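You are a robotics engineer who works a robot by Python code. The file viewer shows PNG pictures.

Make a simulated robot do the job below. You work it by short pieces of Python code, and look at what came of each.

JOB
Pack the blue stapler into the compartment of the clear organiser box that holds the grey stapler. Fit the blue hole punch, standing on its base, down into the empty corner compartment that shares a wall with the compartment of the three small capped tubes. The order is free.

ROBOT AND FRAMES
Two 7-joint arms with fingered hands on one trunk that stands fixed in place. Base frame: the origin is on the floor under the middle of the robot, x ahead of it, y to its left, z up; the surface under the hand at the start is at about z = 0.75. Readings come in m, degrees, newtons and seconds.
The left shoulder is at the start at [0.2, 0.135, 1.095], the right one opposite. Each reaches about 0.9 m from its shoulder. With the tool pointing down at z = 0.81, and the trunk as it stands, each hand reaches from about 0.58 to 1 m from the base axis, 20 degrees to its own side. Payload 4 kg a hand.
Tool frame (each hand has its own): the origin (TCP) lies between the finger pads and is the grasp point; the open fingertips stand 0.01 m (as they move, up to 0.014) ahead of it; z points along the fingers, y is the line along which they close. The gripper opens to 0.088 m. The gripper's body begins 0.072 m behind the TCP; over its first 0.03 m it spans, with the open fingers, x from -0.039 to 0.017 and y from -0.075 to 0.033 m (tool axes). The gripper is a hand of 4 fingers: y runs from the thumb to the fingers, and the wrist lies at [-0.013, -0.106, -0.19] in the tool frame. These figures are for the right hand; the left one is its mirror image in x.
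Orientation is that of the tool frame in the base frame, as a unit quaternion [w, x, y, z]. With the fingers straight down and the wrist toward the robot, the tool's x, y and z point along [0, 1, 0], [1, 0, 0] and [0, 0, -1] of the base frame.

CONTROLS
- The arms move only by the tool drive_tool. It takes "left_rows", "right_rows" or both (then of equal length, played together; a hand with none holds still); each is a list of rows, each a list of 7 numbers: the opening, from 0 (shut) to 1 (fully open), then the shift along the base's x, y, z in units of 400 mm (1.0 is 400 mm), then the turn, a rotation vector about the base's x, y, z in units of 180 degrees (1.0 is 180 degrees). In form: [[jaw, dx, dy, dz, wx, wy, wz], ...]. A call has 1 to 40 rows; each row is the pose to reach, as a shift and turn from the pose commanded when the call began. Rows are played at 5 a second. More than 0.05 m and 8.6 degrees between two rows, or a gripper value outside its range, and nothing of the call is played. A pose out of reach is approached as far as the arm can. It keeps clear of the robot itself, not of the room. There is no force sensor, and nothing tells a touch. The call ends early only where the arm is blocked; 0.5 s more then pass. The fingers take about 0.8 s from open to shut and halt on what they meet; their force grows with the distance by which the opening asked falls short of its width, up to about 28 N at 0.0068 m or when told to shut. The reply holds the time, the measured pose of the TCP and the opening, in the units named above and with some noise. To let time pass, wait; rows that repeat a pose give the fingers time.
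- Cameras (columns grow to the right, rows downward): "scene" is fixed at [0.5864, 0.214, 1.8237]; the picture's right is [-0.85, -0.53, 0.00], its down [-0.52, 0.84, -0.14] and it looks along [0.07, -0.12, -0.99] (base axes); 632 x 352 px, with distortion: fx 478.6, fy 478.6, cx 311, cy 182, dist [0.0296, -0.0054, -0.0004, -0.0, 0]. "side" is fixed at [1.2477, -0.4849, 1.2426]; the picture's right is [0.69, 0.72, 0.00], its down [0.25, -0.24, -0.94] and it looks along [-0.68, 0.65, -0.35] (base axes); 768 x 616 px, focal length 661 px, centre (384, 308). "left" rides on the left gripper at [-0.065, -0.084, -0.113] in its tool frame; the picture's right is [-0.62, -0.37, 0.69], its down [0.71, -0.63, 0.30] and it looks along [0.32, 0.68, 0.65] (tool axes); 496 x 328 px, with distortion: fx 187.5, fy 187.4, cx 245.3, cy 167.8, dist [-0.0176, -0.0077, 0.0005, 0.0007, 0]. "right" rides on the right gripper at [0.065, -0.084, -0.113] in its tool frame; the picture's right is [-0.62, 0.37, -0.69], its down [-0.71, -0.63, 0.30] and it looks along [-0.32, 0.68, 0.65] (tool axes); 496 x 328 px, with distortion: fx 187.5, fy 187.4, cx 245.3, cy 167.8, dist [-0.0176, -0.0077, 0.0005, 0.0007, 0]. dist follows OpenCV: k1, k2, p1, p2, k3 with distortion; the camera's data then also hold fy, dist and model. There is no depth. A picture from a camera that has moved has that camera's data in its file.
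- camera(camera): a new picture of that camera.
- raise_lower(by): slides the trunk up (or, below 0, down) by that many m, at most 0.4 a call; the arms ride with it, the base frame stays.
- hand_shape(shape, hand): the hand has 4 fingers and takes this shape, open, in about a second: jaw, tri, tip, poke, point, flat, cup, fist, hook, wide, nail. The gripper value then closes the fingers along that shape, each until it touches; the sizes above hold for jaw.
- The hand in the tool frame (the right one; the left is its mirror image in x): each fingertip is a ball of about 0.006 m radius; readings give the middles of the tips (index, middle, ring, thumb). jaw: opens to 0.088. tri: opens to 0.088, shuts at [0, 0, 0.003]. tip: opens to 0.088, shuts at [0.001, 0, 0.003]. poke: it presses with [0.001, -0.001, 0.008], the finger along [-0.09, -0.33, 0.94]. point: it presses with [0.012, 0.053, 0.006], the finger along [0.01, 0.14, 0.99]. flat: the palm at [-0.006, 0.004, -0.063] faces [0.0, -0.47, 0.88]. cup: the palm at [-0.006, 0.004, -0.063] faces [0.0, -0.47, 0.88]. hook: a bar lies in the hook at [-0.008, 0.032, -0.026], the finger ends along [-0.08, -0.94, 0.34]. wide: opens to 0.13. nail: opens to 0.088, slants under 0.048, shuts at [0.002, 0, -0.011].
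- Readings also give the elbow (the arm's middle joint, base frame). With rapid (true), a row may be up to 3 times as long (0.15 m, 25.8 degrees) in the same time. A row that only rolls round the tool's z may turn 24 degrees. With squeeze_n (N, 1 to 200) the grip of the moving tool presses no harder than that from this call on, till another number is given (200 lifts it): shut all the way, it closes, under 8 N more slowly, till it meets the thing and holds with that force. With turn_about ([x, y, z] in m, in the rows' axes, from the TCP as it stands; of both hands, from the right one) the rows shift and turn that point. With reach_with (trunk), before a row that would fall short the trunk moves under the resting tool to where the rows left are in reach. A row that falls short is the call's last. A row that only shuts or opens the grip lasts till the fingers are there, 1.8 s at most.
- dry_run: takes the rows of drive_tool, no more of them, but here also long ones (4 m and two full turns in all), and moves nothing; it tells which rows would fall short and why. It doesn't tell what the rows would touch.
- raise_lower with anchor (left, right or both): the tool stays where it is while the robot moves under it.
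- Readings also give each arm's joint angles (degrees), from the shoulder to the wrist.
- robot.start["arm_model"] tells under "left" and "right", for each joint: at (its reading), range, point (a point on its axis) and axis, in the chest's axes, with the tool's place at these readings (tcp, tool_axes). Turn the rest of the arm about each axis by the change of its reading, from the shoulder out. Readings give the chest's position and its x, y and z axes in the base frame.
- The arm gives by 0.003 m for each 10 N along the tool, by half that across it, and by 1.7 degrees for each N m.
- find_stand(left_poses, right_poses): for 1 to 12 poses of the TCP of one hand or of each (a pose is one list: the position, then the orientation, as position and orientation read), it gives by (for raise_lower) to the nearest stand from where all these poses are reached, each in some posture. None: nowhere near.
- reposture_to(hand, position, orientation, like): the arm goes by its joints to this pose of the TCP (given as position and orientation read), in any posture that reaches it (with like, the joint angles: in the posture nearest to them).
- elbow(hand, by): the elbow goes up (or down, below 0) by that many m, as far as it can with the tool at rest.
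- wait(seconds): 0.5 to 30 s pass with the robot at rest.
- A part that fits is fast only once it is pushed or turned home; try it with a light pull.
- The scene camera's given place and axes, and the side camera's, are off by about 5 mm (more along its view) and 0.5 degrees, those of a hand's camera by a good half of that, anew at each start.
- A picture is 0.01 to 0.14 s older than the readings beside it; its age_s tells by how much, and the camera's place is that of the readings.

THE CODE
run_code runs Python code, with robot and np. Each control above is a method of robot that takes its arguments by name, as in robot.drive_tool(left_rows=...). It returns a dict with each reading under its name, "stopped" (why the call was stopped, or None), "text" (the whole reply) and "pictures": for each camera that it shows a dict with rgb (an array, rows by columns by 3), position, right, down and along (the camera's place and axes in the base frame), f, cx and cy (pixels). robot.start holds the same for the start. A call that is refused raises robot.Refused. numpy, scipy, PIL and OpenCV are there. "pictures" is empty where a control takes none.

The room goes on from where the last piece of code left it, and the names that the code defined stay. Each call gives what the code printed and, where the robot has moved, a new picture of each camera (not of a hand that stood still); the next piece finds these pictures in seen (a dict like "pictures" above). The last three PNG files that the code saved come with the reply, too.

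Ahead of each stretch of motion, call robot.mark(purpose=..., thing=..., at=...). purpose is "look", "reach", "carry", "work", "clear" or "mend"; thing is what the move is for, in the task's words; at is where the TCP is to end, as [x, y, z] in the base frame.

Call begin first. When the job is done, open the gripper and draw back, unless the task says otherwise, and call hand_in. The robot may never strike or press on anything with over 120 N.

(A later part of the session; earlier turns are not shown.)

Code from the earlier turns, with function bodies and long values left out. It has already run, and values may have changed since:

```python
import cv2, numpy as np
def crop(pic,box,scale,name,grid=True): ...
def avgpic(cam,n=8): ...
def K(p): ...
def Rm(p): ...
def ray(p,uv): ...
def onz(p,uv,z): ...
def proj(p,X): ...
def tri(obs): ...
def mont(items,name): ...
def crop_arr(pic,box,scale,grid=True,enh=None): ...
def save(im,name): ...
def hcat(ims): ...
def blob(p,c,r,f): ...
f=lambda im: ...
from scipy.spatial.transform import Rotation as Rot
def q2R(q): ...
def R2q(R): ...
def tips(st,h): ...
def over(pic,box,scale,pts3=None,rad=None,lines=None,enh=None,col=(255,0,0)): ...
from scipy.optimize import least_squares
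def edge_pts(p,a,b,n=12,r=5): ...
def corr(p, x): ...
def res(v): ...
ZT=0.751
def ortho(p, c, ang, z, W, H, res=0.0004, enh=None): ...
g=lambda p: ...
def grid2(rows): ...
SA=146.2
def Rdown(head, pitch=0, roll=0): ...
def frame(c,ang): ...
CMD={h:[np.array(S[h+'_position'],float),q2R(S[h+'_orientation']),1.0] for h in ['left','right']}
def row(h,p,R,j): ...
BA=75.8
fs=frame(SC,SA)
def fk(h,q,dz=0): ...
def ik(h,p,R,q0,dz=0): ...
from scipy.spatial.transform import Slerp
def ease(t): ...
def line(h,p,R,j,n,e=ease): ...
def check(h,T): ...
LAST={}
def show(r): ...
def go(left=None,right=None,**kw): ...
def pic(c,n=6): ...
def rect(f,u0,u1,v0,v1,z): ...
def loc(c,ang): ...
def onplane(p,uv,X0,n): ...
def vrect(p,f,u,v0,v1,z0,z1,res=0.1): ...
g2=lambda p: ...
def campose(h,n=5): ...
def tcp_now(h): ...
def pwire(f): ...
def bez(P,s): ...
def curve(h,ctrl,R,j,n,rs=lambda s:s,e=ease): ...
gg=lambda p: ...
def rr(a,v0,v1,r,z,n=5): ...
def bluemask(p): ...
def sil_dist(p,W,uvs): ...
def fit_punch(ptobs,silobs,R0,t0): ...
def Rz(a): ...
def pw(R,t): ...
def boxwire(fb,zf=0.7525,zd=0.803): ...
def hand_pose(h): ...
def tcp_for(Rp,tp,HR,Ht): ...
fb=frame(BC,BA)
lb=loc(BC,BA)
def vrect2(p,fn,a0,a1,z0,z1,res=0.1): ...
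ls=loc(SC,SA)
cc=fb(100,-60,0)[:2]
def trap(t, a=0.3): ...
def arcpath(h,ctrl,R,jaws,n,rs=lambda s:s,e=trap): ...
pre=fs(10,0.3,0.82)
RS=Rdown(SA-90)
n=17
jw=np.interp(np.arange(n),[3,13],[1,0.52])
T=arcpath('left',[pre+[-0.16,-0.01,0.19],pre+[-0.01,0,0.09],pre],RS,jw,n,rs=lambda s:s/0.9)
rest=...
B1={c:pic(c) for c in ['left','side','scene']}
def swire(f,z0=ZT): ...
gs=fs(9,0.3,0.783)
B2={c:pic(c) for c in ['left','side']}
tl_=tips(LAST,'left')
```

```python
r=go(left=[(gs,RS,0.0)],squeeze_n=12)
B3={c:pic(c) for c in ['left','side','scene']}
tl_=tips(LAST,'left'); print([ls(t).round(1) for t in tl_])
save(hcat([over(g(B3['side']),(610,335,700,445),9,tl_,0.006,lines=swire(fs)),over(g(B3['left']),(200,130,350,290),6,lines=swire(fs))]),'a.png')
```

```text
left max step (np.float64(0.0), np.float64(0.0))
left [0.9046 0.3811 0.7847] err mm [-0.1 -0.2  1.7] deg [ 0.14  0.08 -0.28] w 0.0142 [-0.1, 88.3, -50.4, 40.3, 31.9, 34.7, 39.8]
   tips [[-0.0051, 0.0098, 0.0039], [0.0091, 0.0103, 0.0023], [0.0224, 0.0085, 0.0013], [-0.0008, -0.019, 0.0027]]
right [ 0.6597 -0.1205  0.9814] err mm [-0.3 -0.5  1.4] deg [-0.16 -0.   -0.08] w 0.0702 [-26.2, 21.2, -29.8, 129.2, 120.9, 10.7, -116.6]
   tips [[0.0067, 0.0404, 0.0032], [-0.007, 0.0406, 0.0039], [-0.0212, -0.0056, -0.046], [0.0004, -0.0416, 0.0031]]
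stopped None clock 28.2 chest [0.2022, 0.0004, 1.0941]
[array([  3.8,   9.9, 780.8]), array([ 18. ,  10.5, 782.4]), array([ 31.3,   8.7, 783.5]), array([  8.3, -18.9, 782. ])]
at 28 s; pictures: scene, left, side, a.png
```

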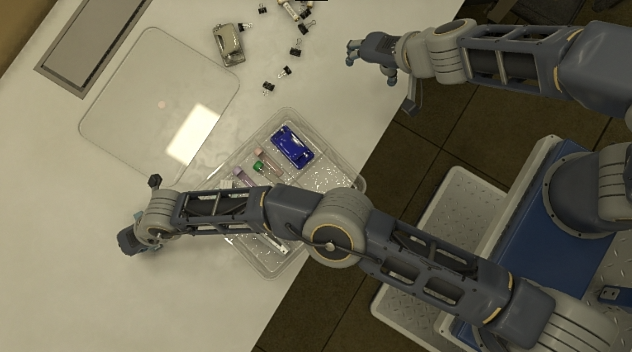

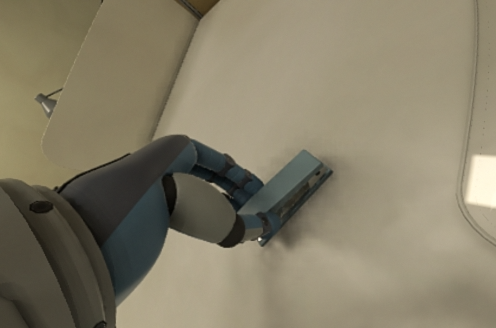

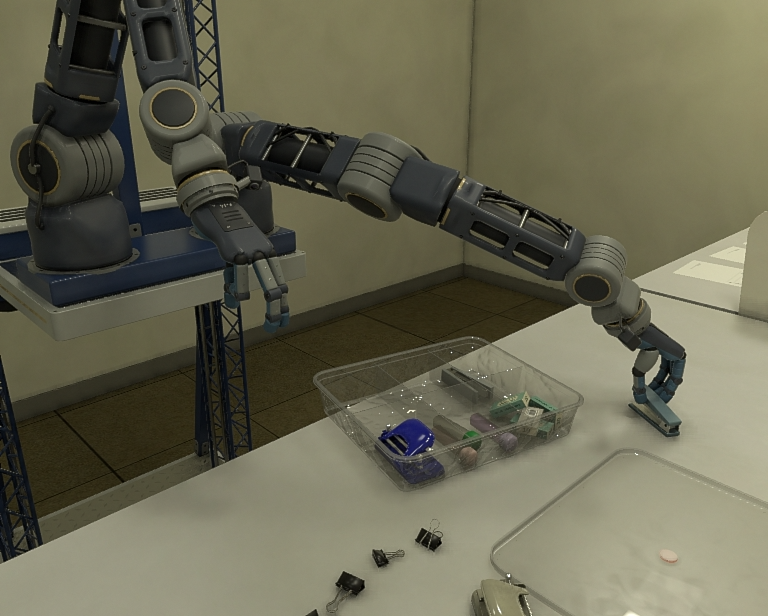

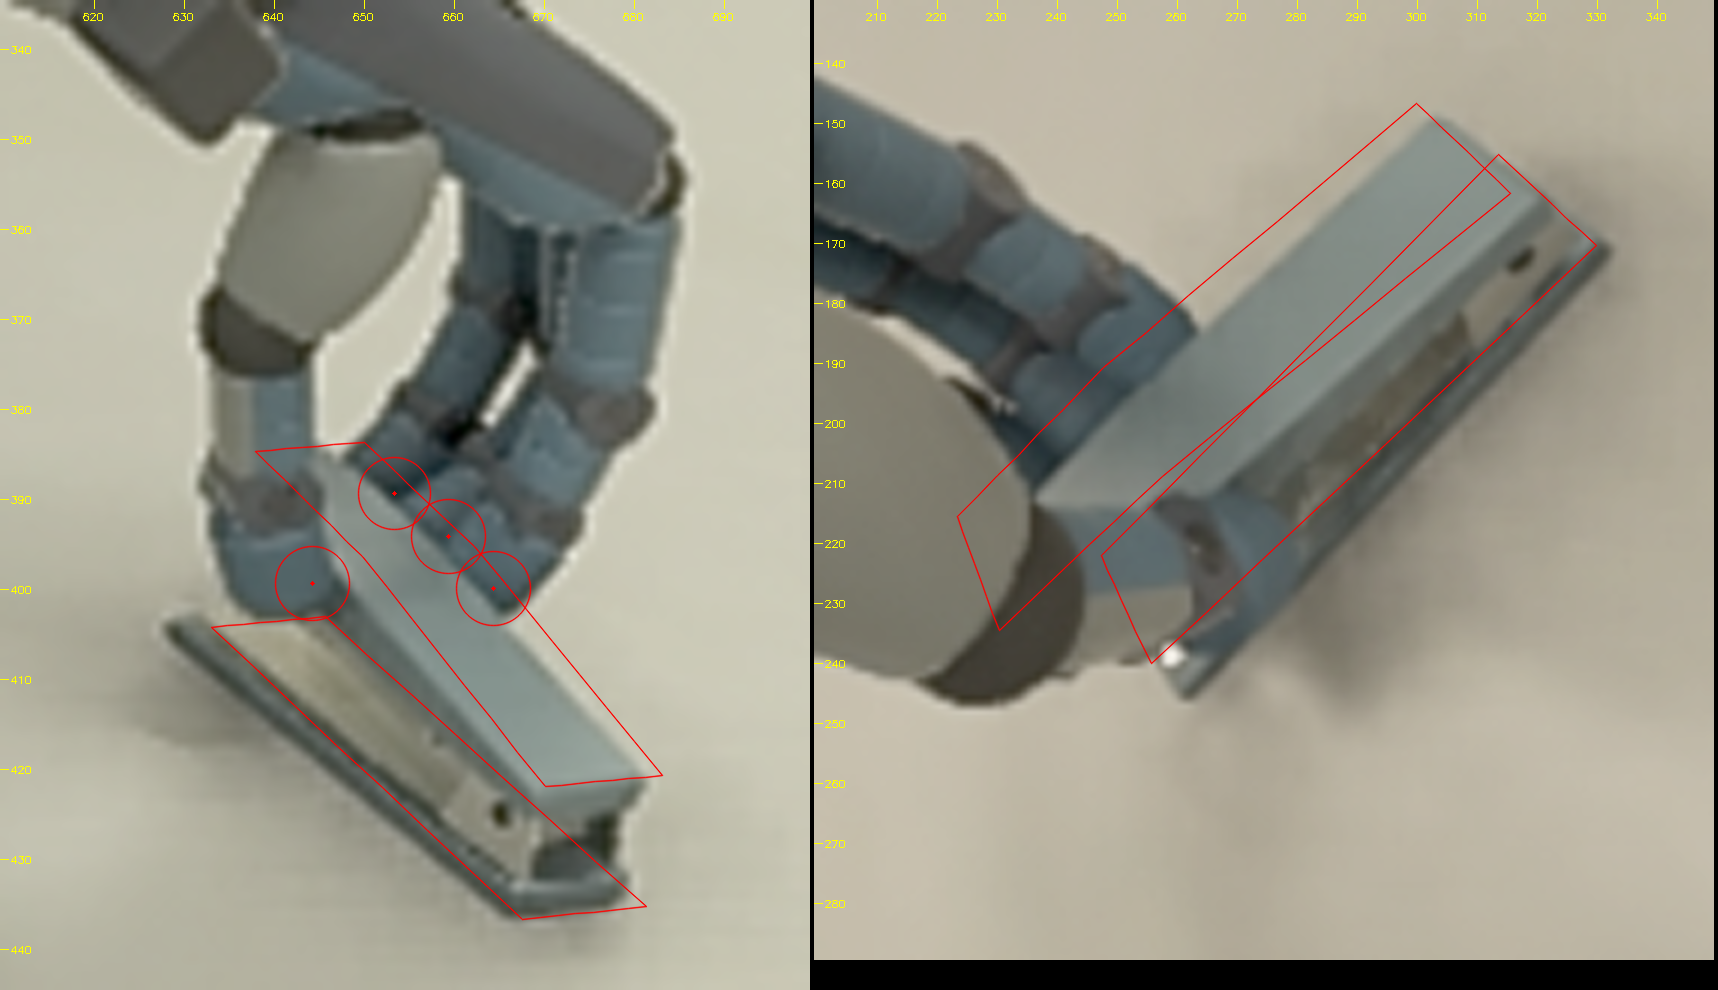

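```python
s3=B3['side']; l3=B3['left']
eus=fs(1000,0,0)-fs(0,0,0)
for nm,uv,u in [('idx cap',(671,399),3.8),('idx DIP',(674,393),3.8),('idx mid',(677.5,386),3.8),('idx PIP',(682.3,380),3.8),('idx prox',(683.5,369),3.8),('MCP',(685.5,355),3.8),('th cap bottom',(640,403),8.3),('th cap',(633,396),8.3),('th IP',(632,388),8.3),('th MCP',(631.7,370),8.3)]:
    print(nm,ls(onplane(s3,uv,fs(u,0,0),eus)).round(1))
save(hcat([crop_arr(gg(s3),(615,375,690,445),12),crop_arr(g(l3),(225,135,345,255),8)]),'a.png')
save(hcat([crop_arr(gg(B2['side']),(615,375,690,445),12),crop_arr(g(B2['left']),(225,135,345,255),8)]),'b.png')
```

```text
idx cap [  3.8  20.3 781.2]
idx DIP [  3.8  23.4 790.6]
idx mid [  3.8  27.  801.5]
idx PIP [  3.8  32.9 810.5]
idx prox [  3.8  31.7 827.9]
MCP [  3.8  30.9 849.7]
th cap bottom [  8.3 -24.5 776.5]
th cap [  8.3 -37.2 789. ]
th IP [  8.3 -40.6 802. ]
th MCP [  8.3 -45.1 830.7]
at 28 s; pictures: a.png, b.png
```

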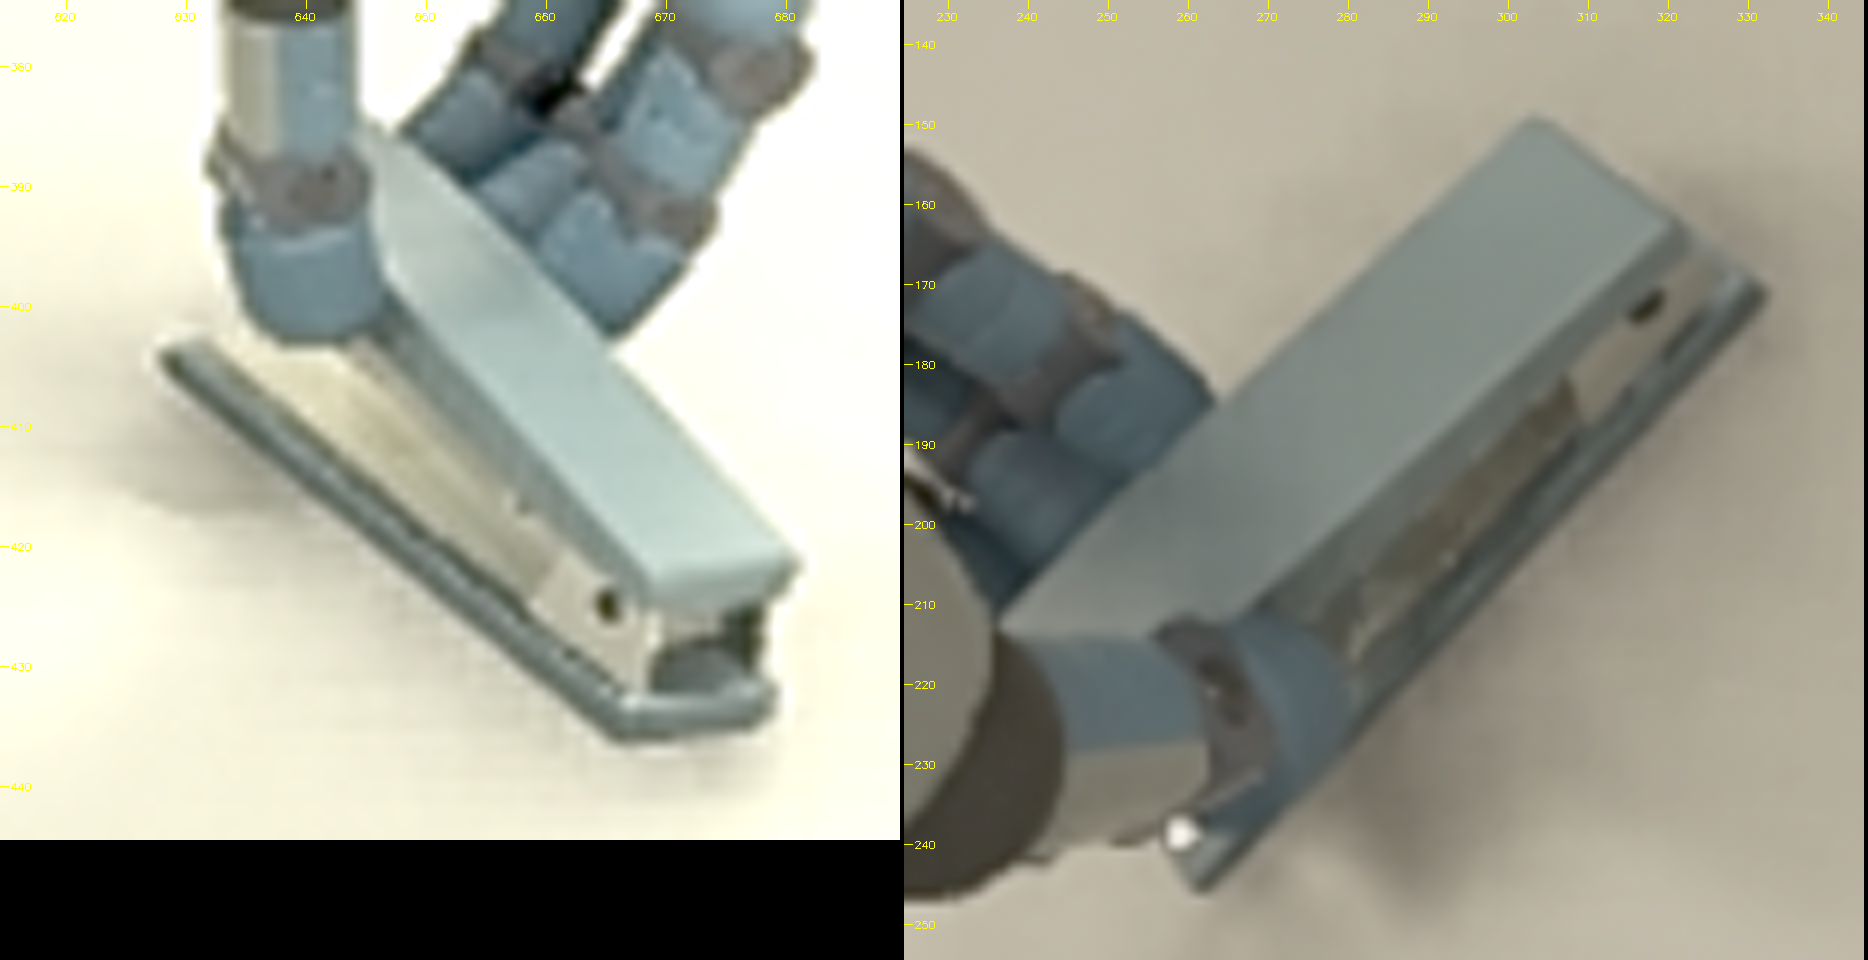

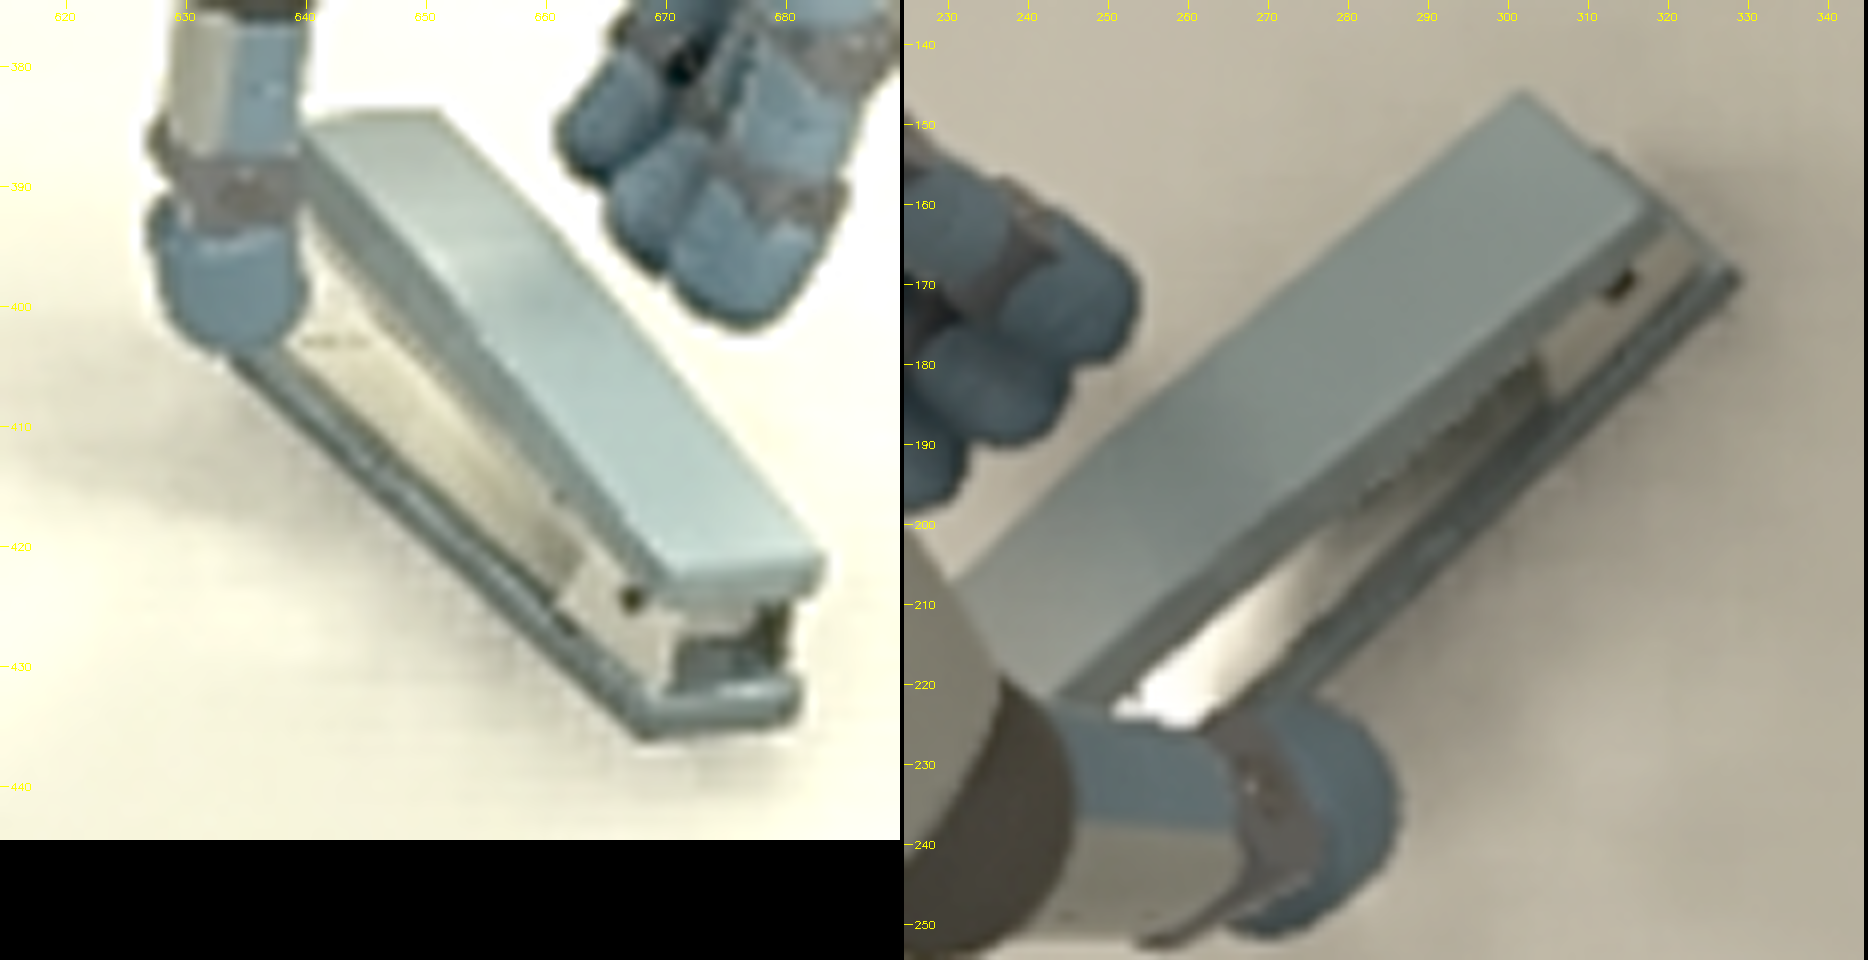

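```python
# stapler frame: X toward its front, Y=-v, Z up from its underside
Rs0=Rz(SA); ts0=fs(0,0,ZT)
s2,l2=B2['side'],B2['left']
feat2={'pin':((667,424.3),(313.7,169.8)),'H1':((683,420.7),(301.8,145.8)),'H2':((670,422),(317.5,160.5)),'B2':((668,436),(329,169.5)),'brk':((660.7,424.7),(305.3,185))}
SL={}
for k,(a,b) in feat2.items():
    X,e=tri([(s2,np.array(a,float)),(l2,np.array(b,float))]); SL[k]=Rs0.T@(X-ts0); print(k,(SL[k]*1000).round(1),e)
SL['BF2']=np.array([0.047,0.0103,0.002])
SM=[np.array([[-45,-10.3,1],[47,-10.3,1],[47,10.3,1],[-45,10.3,1],[-45,-10.3,1]])/1000,
    np.array([[-44.5,-9.8,23.5],[10,-9.8,34],[43,-9.8,35.8],[43,9.8,35.8],[10,9.8,34],[-44.5,9.8,23.5],[-44.5,-9.8,23.5]])/1000]
def sw(R,t): return [P@R.T+t for P in SM]
def fit_st(ptobs,lineobs,R0,t0):
    def f(x):
        R=Rot.from_rotvec(x[3:]).as_matrix()@R0; t=t0+x[:3]; r=[]
        for p,L,u in ptobs: r.append(proj(p,R@L+t)[0]-u)
        for p,La,Lb,u in lineobs:
            a,b=proj(p,np.array([La,Lb])@R.T+t); d=(b-a)/np.linalg.norm(b-a); w=np.array(u)-a; r.append([d[0]*w[1]-d[1]*w[0]])
        r.append(x[:3]/0.03); r.append(x[3:]/0.5)
        return np.concatenate(r)
    o=least_squares(f,np.zeros(6),x_scale=[.001]*3+[.02]*3,loss='soft_l1')
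    return Rot.from_rotvec(o.x[3:]).as_matrix()@R0,t0+o.x[:3],o.fun[:-6].round(1)
ob=[(s3,SL['pin'],(665.2,424.8)),(s3,SL['H1'],(681.3,421.3)),(s3,SL['H2'],(668.3,422.5)),(s3,SL['B2'],(665.7,436.2)),(s3,SL['BF2'],(628,404)),
    (l3,SL['pin'],(317.3,172.7)),(l3,SL['H1'],(303.2,148.8)),(l3,SL['H2'],(320.5,162.3)),(l3,SL['B2'],(332.5,171.3)),(l3,SL['brk'],(309,187.7)),(l3,SL['BF2'],(262,246))]
Rs3,ts3,e=fit_st(ob,[(l3,SM[1][1],SM[1][2],(241,207.5))],Rs0,ts0)
print(Rot.from_matrix(Rs3).as_euler('ZYX',degrees=True),ls(ts3),e)
for t in tips(LAST,'left'): print((Rs3.T@(t-ts3)*1000).round(1))
ph,Rh=hand_pose('left'); SR=Rh.T@Rs3; St=Rh.T@(ts3-ph); print(St*1000)
save(hcat([over(g(s3),(615,375,690,445),10,lines=sw(Rs3,ts3)),over(g(l3),(225,135,345,255),7,lines=sw(Rs3,ts3))]),'a.png')
```

```text
pin [-37.4   8.6  15.9] [array([ 0.2, -0.1]), array([0.2, 0.3])]
H1 [-44.7  -9.1  23.9] [array([ 0., -0.]), array([0. , 0.1])]
H2 [-44.8  10.2  24. ] [array([ 0.1, -0.1]), array([0.1, 0.2])]
B2 [-44.3   9.2   1.5] [array([ 0.1, -0. ]), array([0.1, 0.1])]
brk [-23.1   7.9   6.8] [array([ 0.3, -0.1]), array([0.2, 0.4])]
[148.9185   1.323    1.2064] [ -1.3275  -5.7916 750.1892] [ 0.1  0.  -0.3 -0.3  0.2 -0.2  0.7  0.4  0.6  1.6 -0.2 -0.3  0.2 -0.5 -0.1  0.2  0.1  0.   0.3  0.9 -1.   0.7  0. ]
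[  3.7 -15.3  31. ]
[ 17.8 -16.5  33. ]
[ 31.2 -15.3  34.3]
[ 9.5 13.3 31.7]
[-10.4288  -5.9084  34.4771]
at 28 s; pictures: a.png
```

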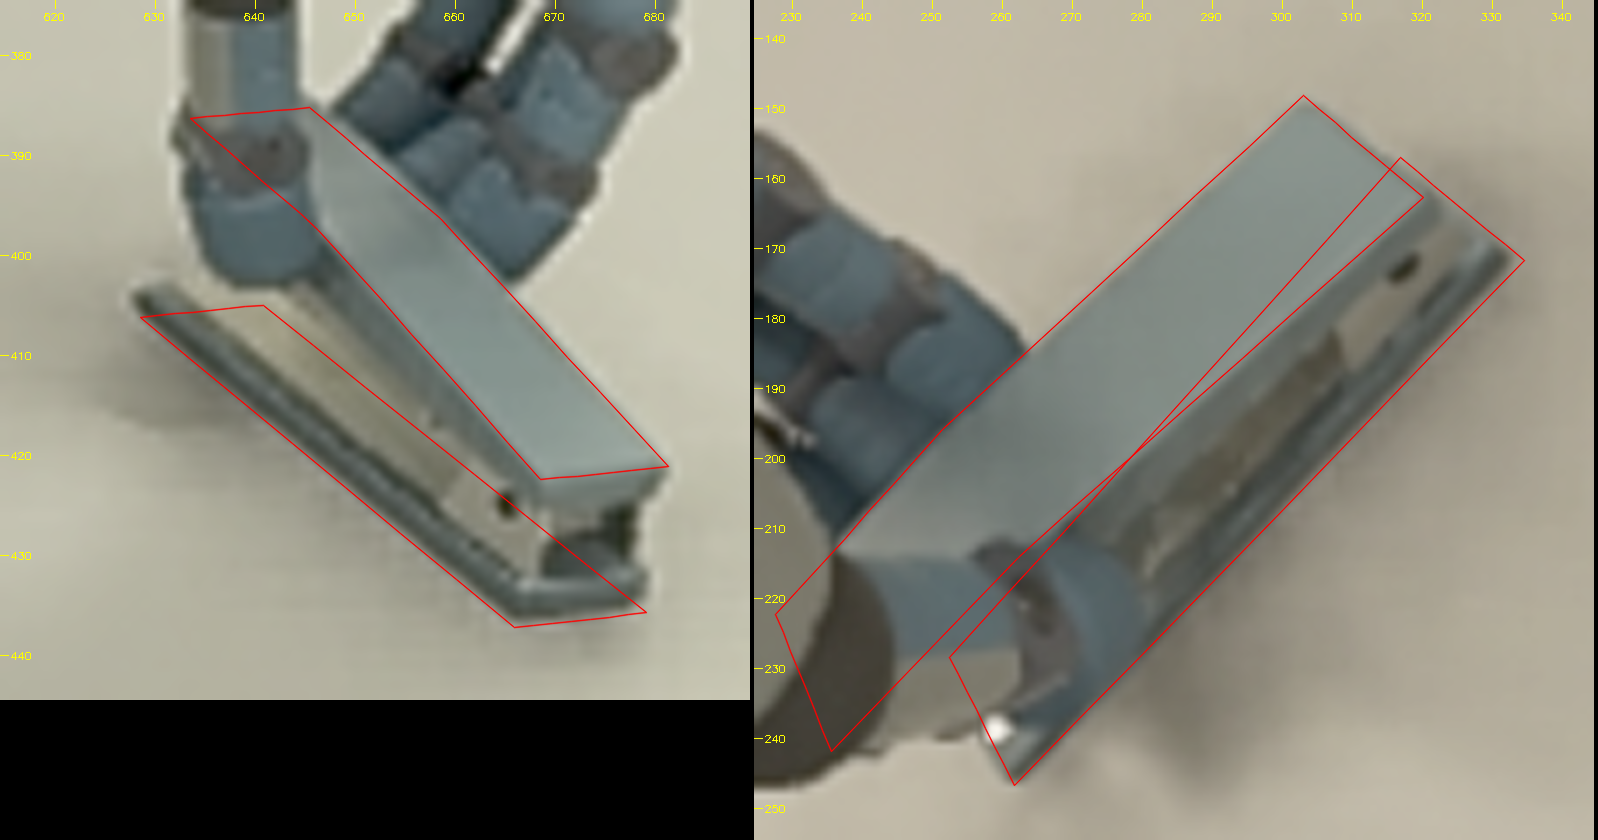

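```python
def Rx(a): return Rot.from_euler('x',a,degrees=True).as_matrix()
Rg=Rz(BA+90+6)@Rx(-14)
pA,RA=tcp_for(Rg,fb(113,-58,0.822),SR,St)
pB,RB=tcp_for(Rg,fb(114,-58,0.7555),SR,St)
p0=CMD['left'][0]
T=arcpath('left',[p0+[0,0,0.09],pA+[0.06,0.03,0.045],pA],RA,0.0,14,rs=lambda s:(s-0.1)/0.85)
print(check('left',T),pA,pB)
for p,R,j in T:
    W=np.vstack(SM)@(R@SR).T+p+R@St; Wl=np.array([lb(w) for w in W]); print(p.round(3),'min u',Wl[:,0].min().round(),'min z',Wl[:,2].min().round())
d=robot.dry_run(left_rows=[row('left',*t) for t in T+[(pB,RB,0)]])['text']; print(d)
if d.startswith('every row is in reach'):
    robot.mark(purpose='carry',thing='blue stapler',at=[float(x) for x in pB])
    r=go(left=T)
    B4={c:pic(c) for c in ['left','side','scene']}
    ph,Rh=hand_pose('left'); Rs4=Rh@SR; ts4=ph+Rh@St
    save(hcat([crop_arr(g(l3),(225,135,345,255),7),crop_arr(g(B4['left']),(225,135,345,255),7)]),'a.png')
    save(over(gg(B4['side']),(420,260,540,415),7,lines=sw(Rs4,ts4)),'b.png')
    BWl=[[fb(49,0,z),fb(135+d,0,z),fb(135+d,-113-d,z),fb(49,-113-d,z),fb(49,0,z)] for z,d in [(0.7525,0),(0.803,8)]]
    GW=[[fb(90,-105,.773),fb(98,-60,.773),fb(101,-40,.773),fb(102,-18,.773)],[fb(67,-105,.773),fb(67,-16,.773)]]
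    save(over(g(B4['left']),(180,100,420,328),5,lines=BWl+GW),'c.png')
```

```text
(np.float64(0.0315), np.float64(3.29)) [0.6649 0.2734 0.8572] [0.6651 0.2744 0.7907]
[0.905 0.381 0.784] min u 241.0 min z 750.0
[0.904 0.381 0.793] min u 240.0 min z 759.0
[0.898 0.378 0.812] min u 236.0 min z 778.0
[0.88  0.371 0.835] min u 228.0 min z 800.0
[0.856 0.36  0.852] min u 215.0 min z 817.0
[0.83  0.348 0.864] min u 200.0 min z 829.0
[0.802 0.336 0.872] min u 184.0 min z 837.0
[0.773 0.323 0.877] min u 167.0 min z 841.0
[0.745 0.311 0.878] min u 150.0 min z 842.0
[0.716 0.298 0.876] min u 128.0 min z 839.0
[0.69  0.286 0.87 ] min u 109.0 min z 833.0
[0.673 0.277 0.862] min u 96.0 min z 826.0
[0.666 0.274 0.858] min u 91.0 min z 821.0
[0.665 0.273 0.857] min u 90.0 min z 820.0
every row is in reach
left fingertips at the last pose, as now bent (base frame): [[0.671, 0.284, 0.79], [0.657, 0.286, 0.791], [0.643, 0.287, 0.793], [0.662, 0.257, 0.783]]
left max step (np.float64(0.0315), np.float64(3.29))
left [0.663  0.2734 0.8573] err mm [-1.9 -0.   0.1] deg [ 0.06 -0.07 -0.01] w 0.0115 [-30.1, 55.8, -36.6, 113.9, -58.5, 27.0, 141.2]
   tips [[-0.0065, 0.0089, 0.004], [0.0091, 0.0103, 0.0023], [0.0236, 0.009, 0.0017], [0.0017, -0.0183, 0.0038]]
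right [ 0.6597 -0.1208  0.9814] err mm [-0.3 -0.8  1.4] deg [-0.16 -0.   -0.08] w 0.0702 [-25.8, 21.2, -29.3, 129.2, 121.1, 10.6, -116.8]
   tips [[0.0067, 0.0404, 0.0032], [-0.007, 0.0406, 0.0039], [-0.0212, -0.0056, -0.046], [0.0004, -0.0416, 0.0031]]
stopped None clock 32.8 chest [0.202, 0.0001, 1.0939]
at 33 s; pictures: scene, left, side, a.png, b.png, c.png
```

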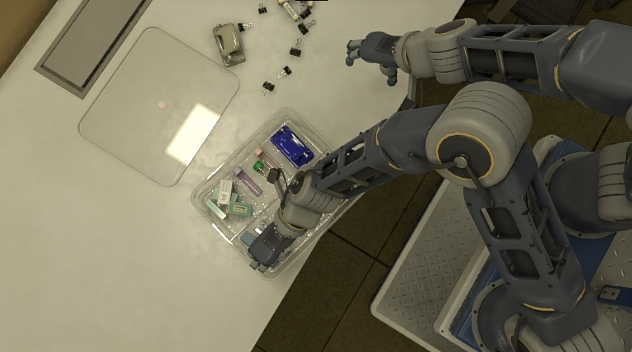

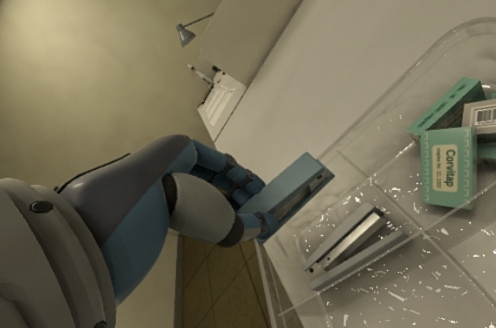

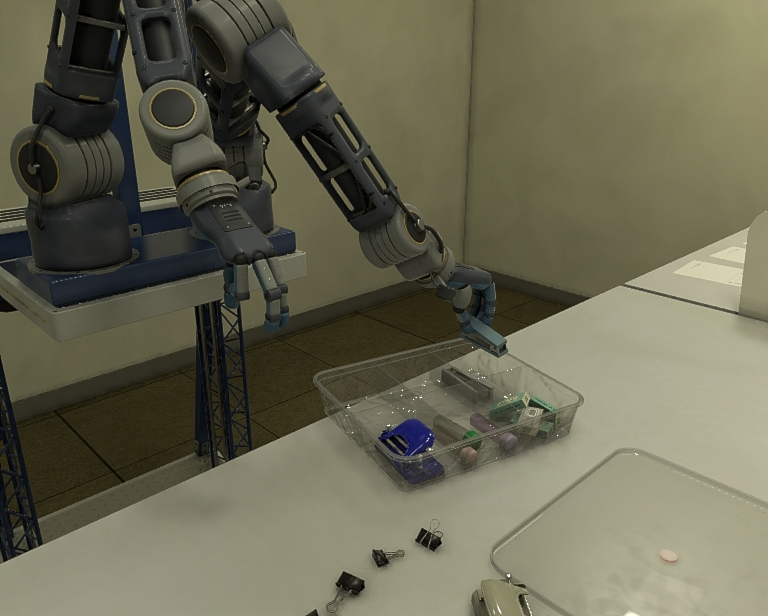

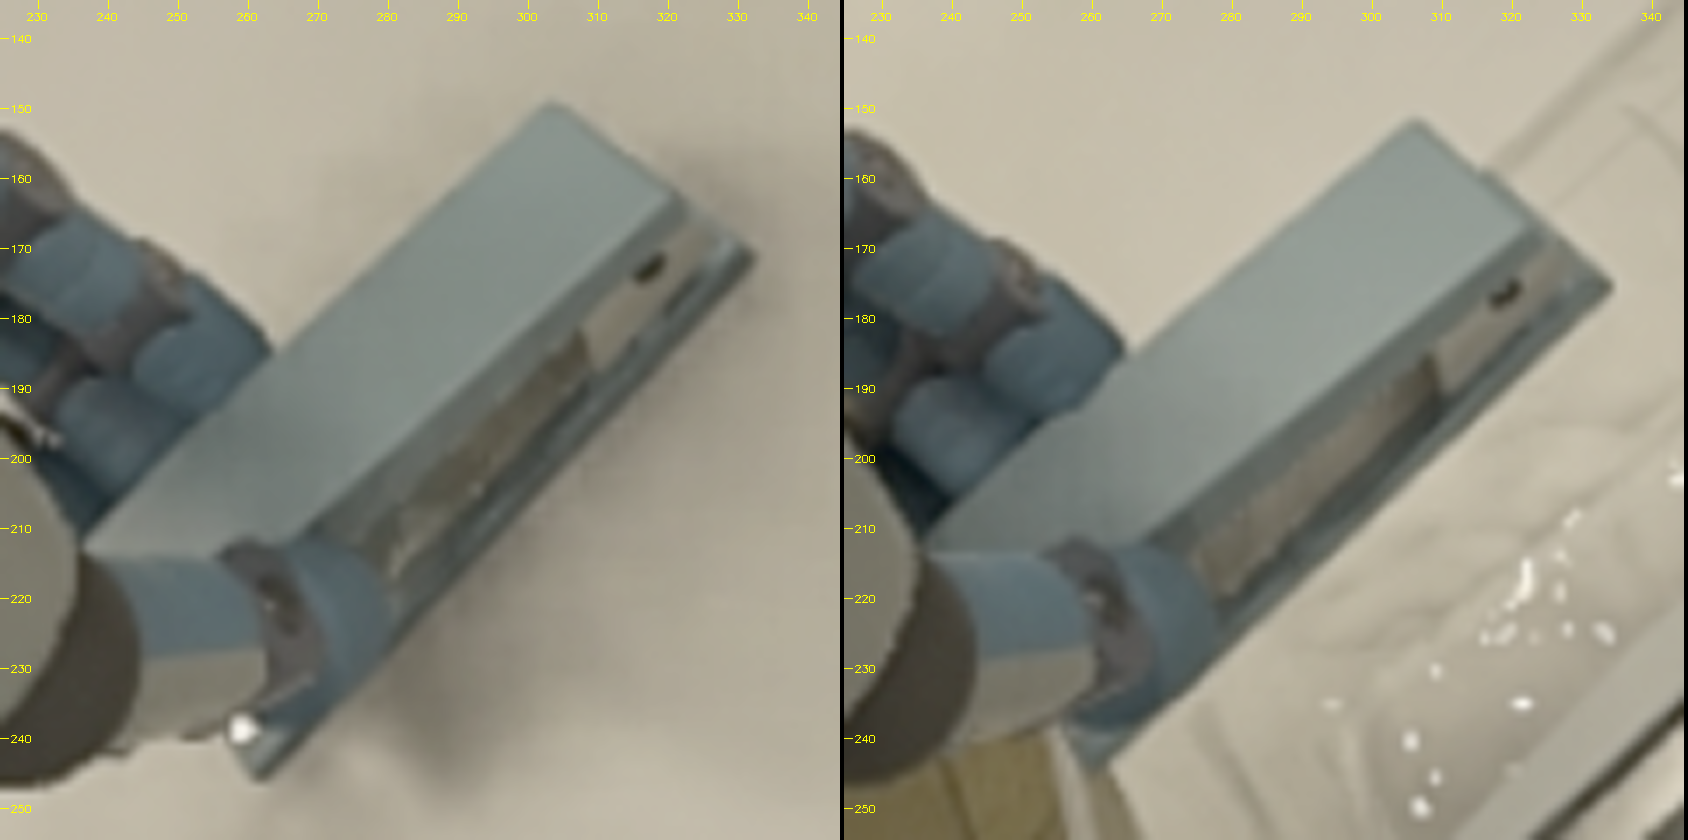

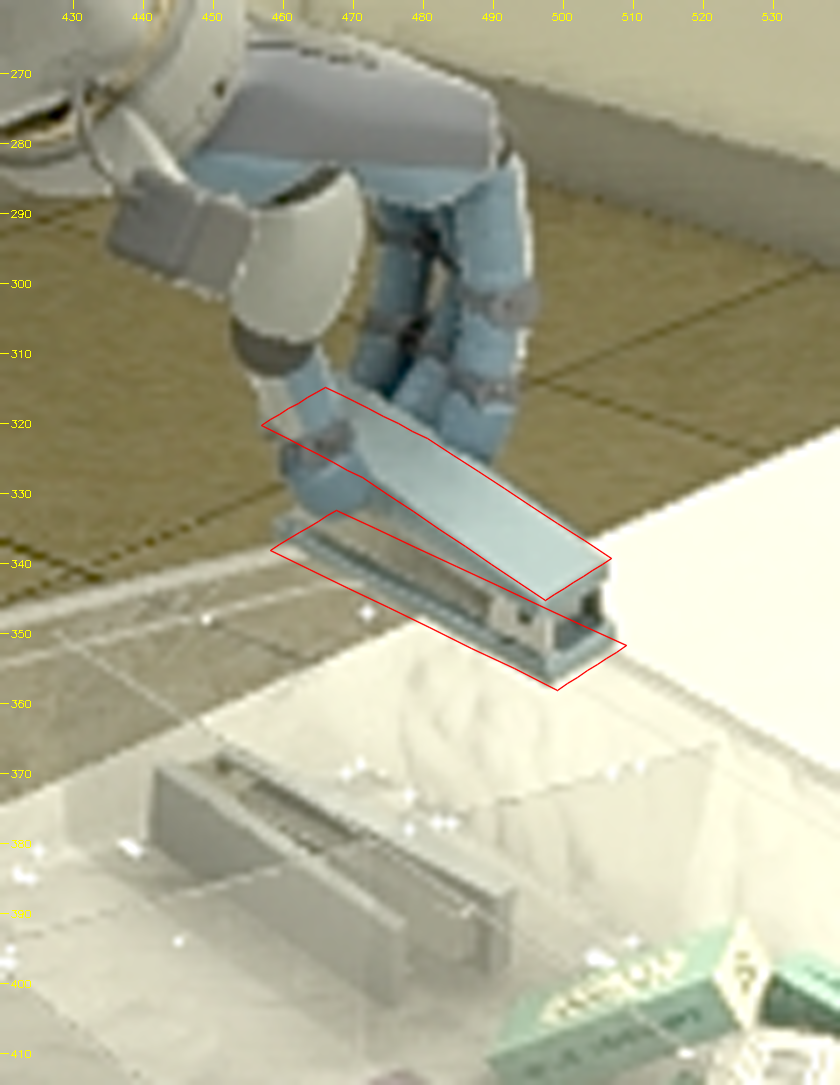

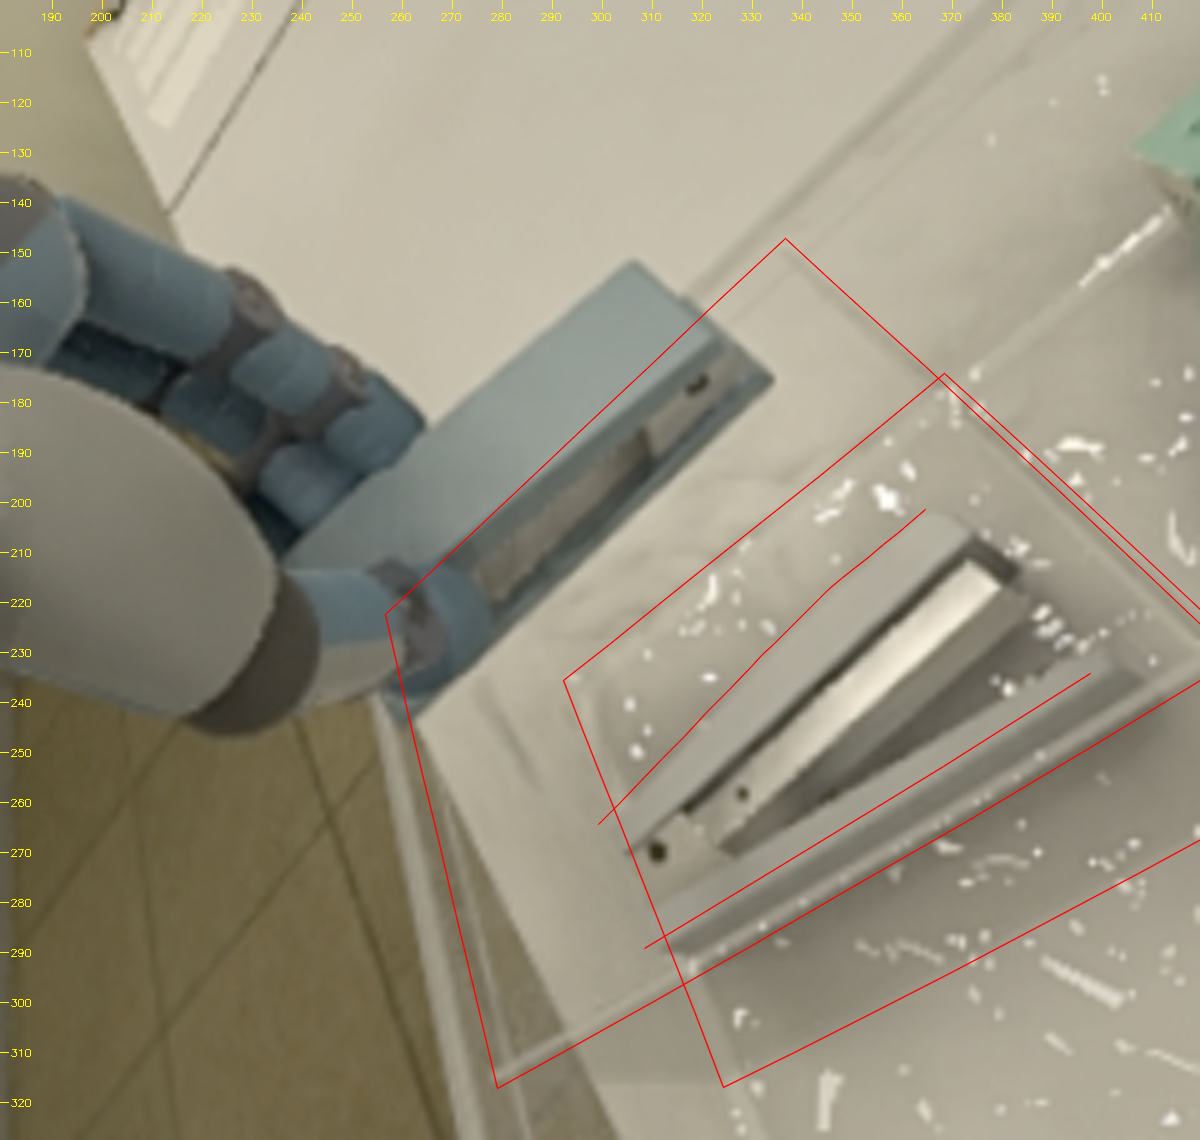

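```python
s4,l4=B4['side'],B4['left']
ob=[(s4,SL['pin'],(494.4,347.5)),(s4,SL['H1'],(506.3,340)),(s4,SL['H2'],(497.3,345.3)),(s4,SL['B2'],(498,357.3)),(s4,SL['BF2'],(459,336)),
    (l4,SL['pin'],(319,176.5)),(l4,SL['H1'],(306.2,151.3)),(l4,SL['H2'],(322.3,166.3)),(l4,SL['B2'],(334.5,175.5)),(l4,SL['brk'],(310.3,191)),(l4,SL['BF2'],(260.8,245))]
Rs4b,ts4b,e=fit_st(ob,[(l4,SM[1][1],SM[1][2],(241,207.3))],Rs4,ts4)
print(Rot.from_matrix(Rs4b).as_euler('ZYX',degrees=True),lb(ts4b),lb(ts4),e)
for t in tips(LAST,'left'): print((Rs4b.T@(t-ts4b)*1000).round(1),lb(t).round(1))
print('grey edge',[lb(onz(l4,u,0.773)).round(1).tolist() for u in [(302,263.5),(330,232.5),(346,217),(366,201)]])
print('floor edge',[lb(onz(l4,u,0.7525)).round(1).tolist() for u in [(298,238),(312,220),(370,178),(321,300)]])
print('divider top',[lb(onz(l4,u,0.803)).round(1).tolist() for u in [(337,151),(412,230),(280,314)]])
ph,Rh=hand_pose('left'); SR=Rh.T@Rs4b; St=Rh.T@(ts4b-ph); print(St*1000)
save(hcat([over(gg(s4),(445,290,520,365),10,lines=sw(Rs4b,ts4b)),over(g(l4),(225,135,345,255),7,lines=sw(Rs4b,ts4b))]),'a.png')
save(hcat([over(g(B4['scene']),(225,205,305,290),10,tips(LAST,'left'),lines=sw(Rs4b,ts4b)),ortho(g(B4['scene']),cc,BA,0.885,0.16,0.15,0.0002)]),'b.png')
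```

```text
[168.6043  -0.5396 -12.6832] [112.198  -59.7771 821.339 ] [112.5666 -59.8022 822.1195] [-0.6  0.8 -0.7  0.6 -1.5  0.6 -0.4  0.9 -0.1  1.2 -0.5 -0.8 -0.1 -0.6 -0.3  0.   0.1 -0.5 -0.1  0.  -0.6  0.2 -0.1]
[  3.1 -13.9  31.9] [118.6 -62.9 855.5]
[ 18.6 -15.2  34.1] [118.6 -78.4 858.1]
[ 33.1 -13.8  35.1] [116.3 -92.8 858.9]
[11.2 13.3 31.1] [ 91.9 -69.7 848.9]
grey edge [[89.2, -101.5, 773.0], [98.0, -60.0, 773.0], [100.9, -39.2, 773.0], [101.6, -16.9, 773.0]]
floor edge [[127.5, -106.6, 752.5], [134.8, -79.3, 752.5], [130.6, -1.6, 752.5], [61.6, -109.5, 752.5]]
divider top [[139.0, -2.2, 803.0], [53.3, -5.0, 803.0], [50.6, -119.1, 803.0]]
[-10.4606  -6.4703  35.132 ]
at 33 s; pictures: a.png, b.png
```

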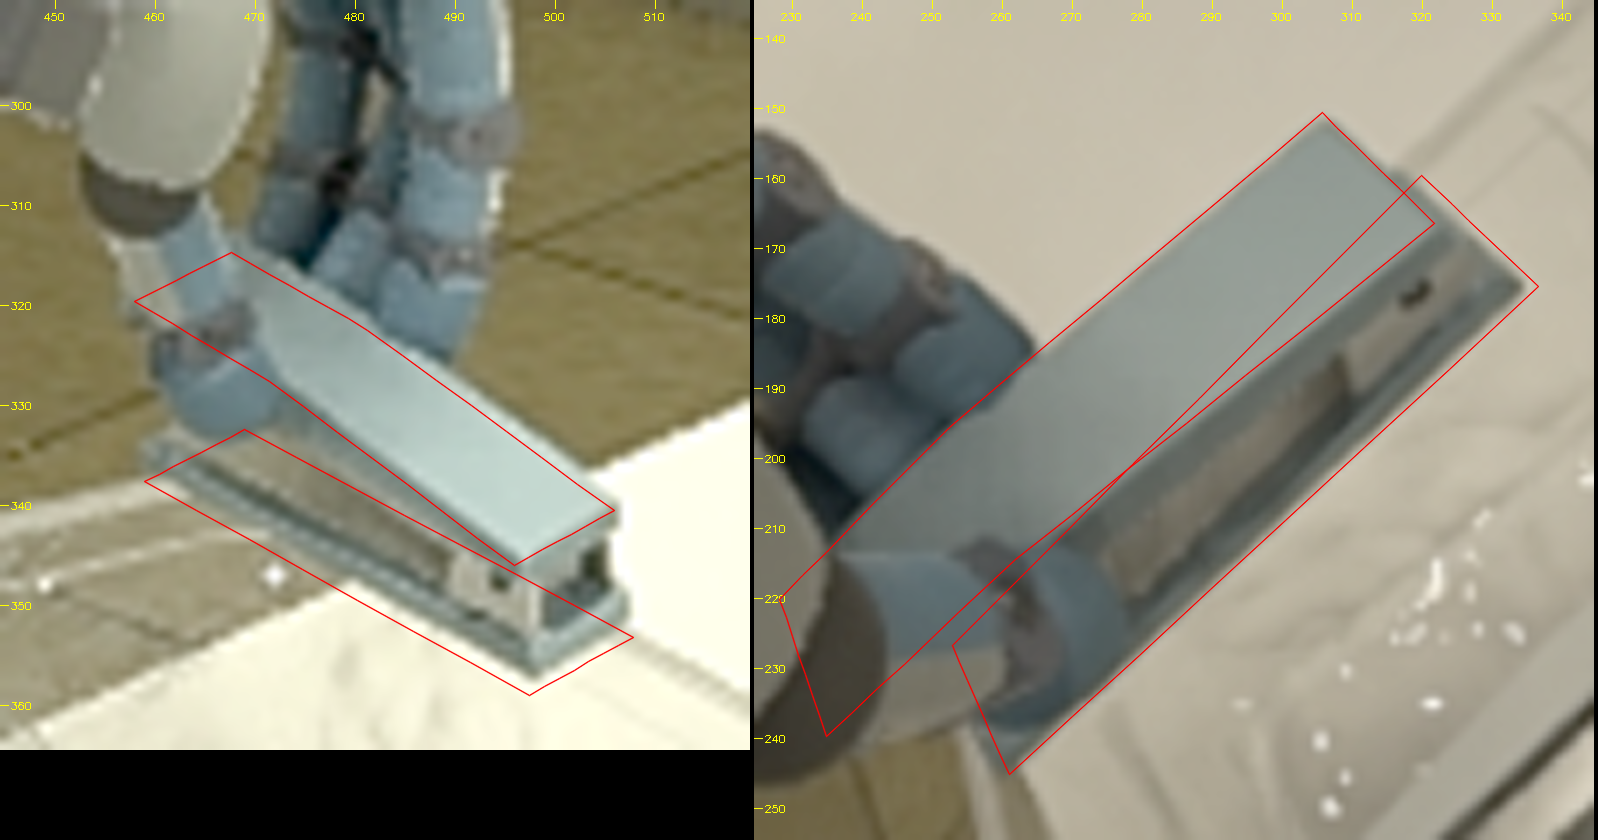

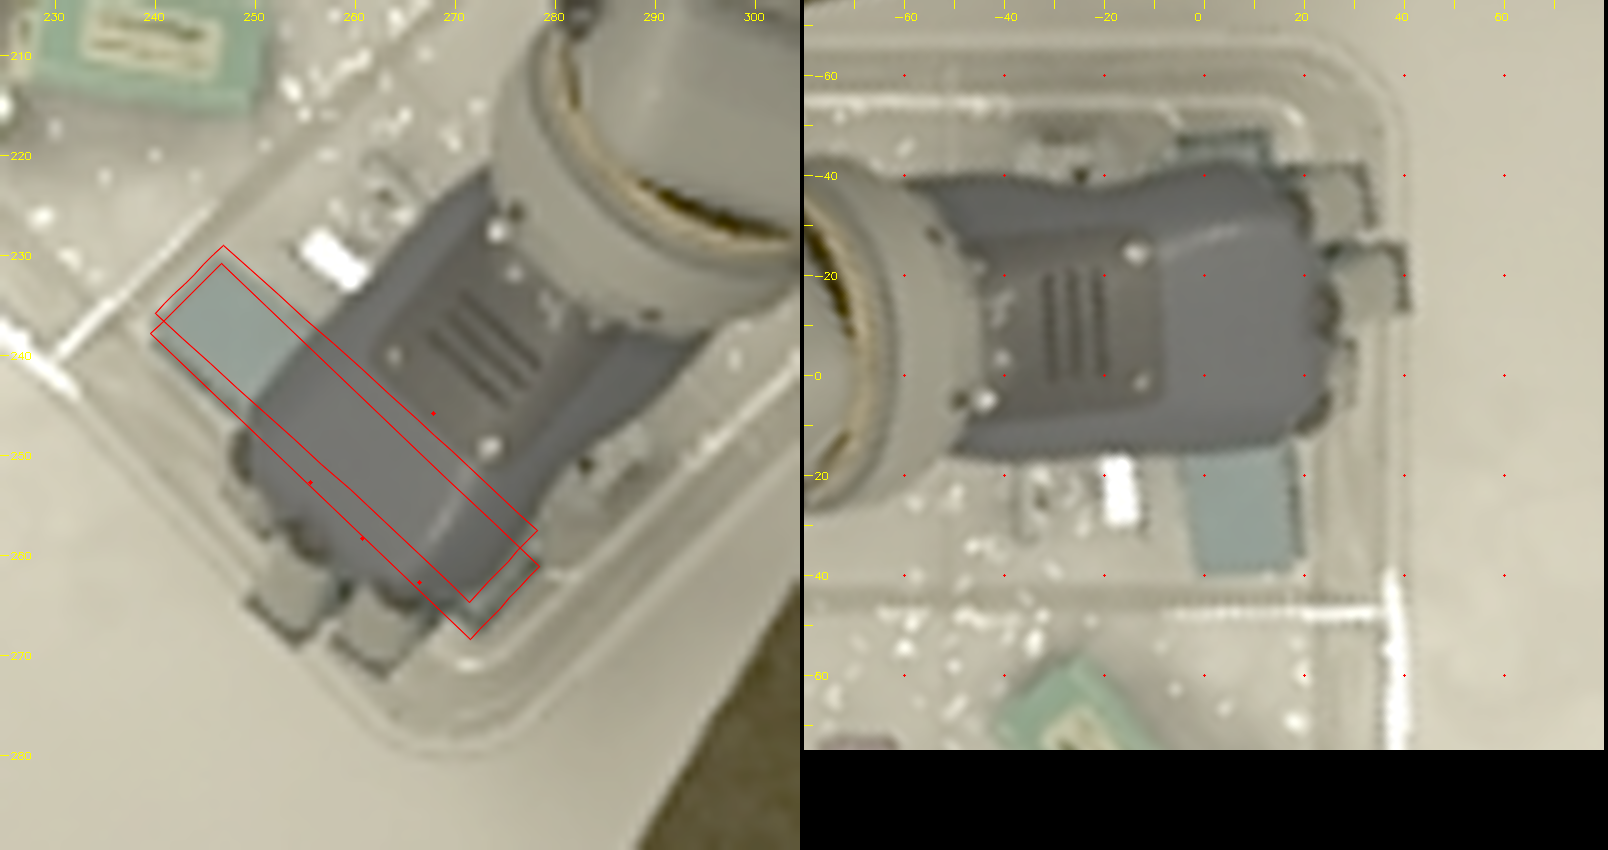

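```python
Rg=Rz(BA+90+4.8)@Rx(-12.7)
pB,RB=tcp_for(Rg,fb(115,-56.5,0.7547),SR,St)
print(pB,CMD['left'][0])
T=curve('left',[pB+[0,0,0.05],pB+[0,0,0.015],pB],RB,0.0,9,rs=lambda s:2.5*s)
d=robot.dry_run(left_rows=[row('left',*t) for t in T])['text']; print(d)
if d.startswith('every row is in reach'):
    robot.mark(purpose='carry',thing='blue stapler',at=[float(x) for x in pB])
    r=go(left=T)
    B5={c:pic(c) for c in ['left','side','scene']}
    ph,Rh=hand_pose('left'); Rs5=Rh@SR; ts5=ph+Rh@St; print(lb(ts5),[lb(t).round(1) for t in tips(LAST,'left')])
    save(over(g(B5['left']),(190,100,400,328),5,lines=sw(Rs5,ts5)+GW),'a.png')
    save(over(gg(B5['side']),(420,310,540,415),9,lines=sw(Rs5,ts5)),'b.png')
```

```text
[0.6666 0.275  0.7906] [0.6649 0.2734 0.8572]
every row is in reach
left fingertips at the last pose, as now bent (base frame): [[0.673, 0.284, 0.79], [0.658, 0.287, 0.791], [0.643, 0.288, 0.793], [0.661, 0.258, 0.783]]
left max step (np.float64(0.0132), np.float64(0.78))
left [0.6658 0.2743 0.7914] err mm [-0.8 -0.7  0.8] deg [0.05 0.13 0.16] w 0.0119 [-28.8, 66.0, -34.8, 108.9, -56.7, 24.9, 147.1]
   tips [[-0.0038, 0.0095, 0.0035], [0.0091, 0.0103, 0.0023], [0.024, 0.0083, 0.0017], [0.0005, -0.0186, 0.0023]]
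right [ 0.6598 -0.1207  0.9814] err mm [-0.2 -0.7  1.4] deg [-0.16 -0.   -0.08] w 0.0702 [-25.5, 21.0, -29.0, 129.2, 120.7, 10.3, -116.6]
   tips [[0.0067, 0.0404, 0.0032], [-0.007, 0.0406, 0.0039], [-0.0212, -0.0056, -0.046], [0.0004, -0.0416, 0.0031]]
stopped None clock 34.9 chest [0.2024, 0.0008, 1.0922]
[114.1402 -57.1732 755.5066] [array([120.6, -63.4, 790.4]), array([119.8, -76.3, 792.2]), array([116.3, -90.9, 792.7]), array([ 92.9, -65.2, 784.3])]
at 35 s; pictures: scene, left, side, a.png, b.png
```

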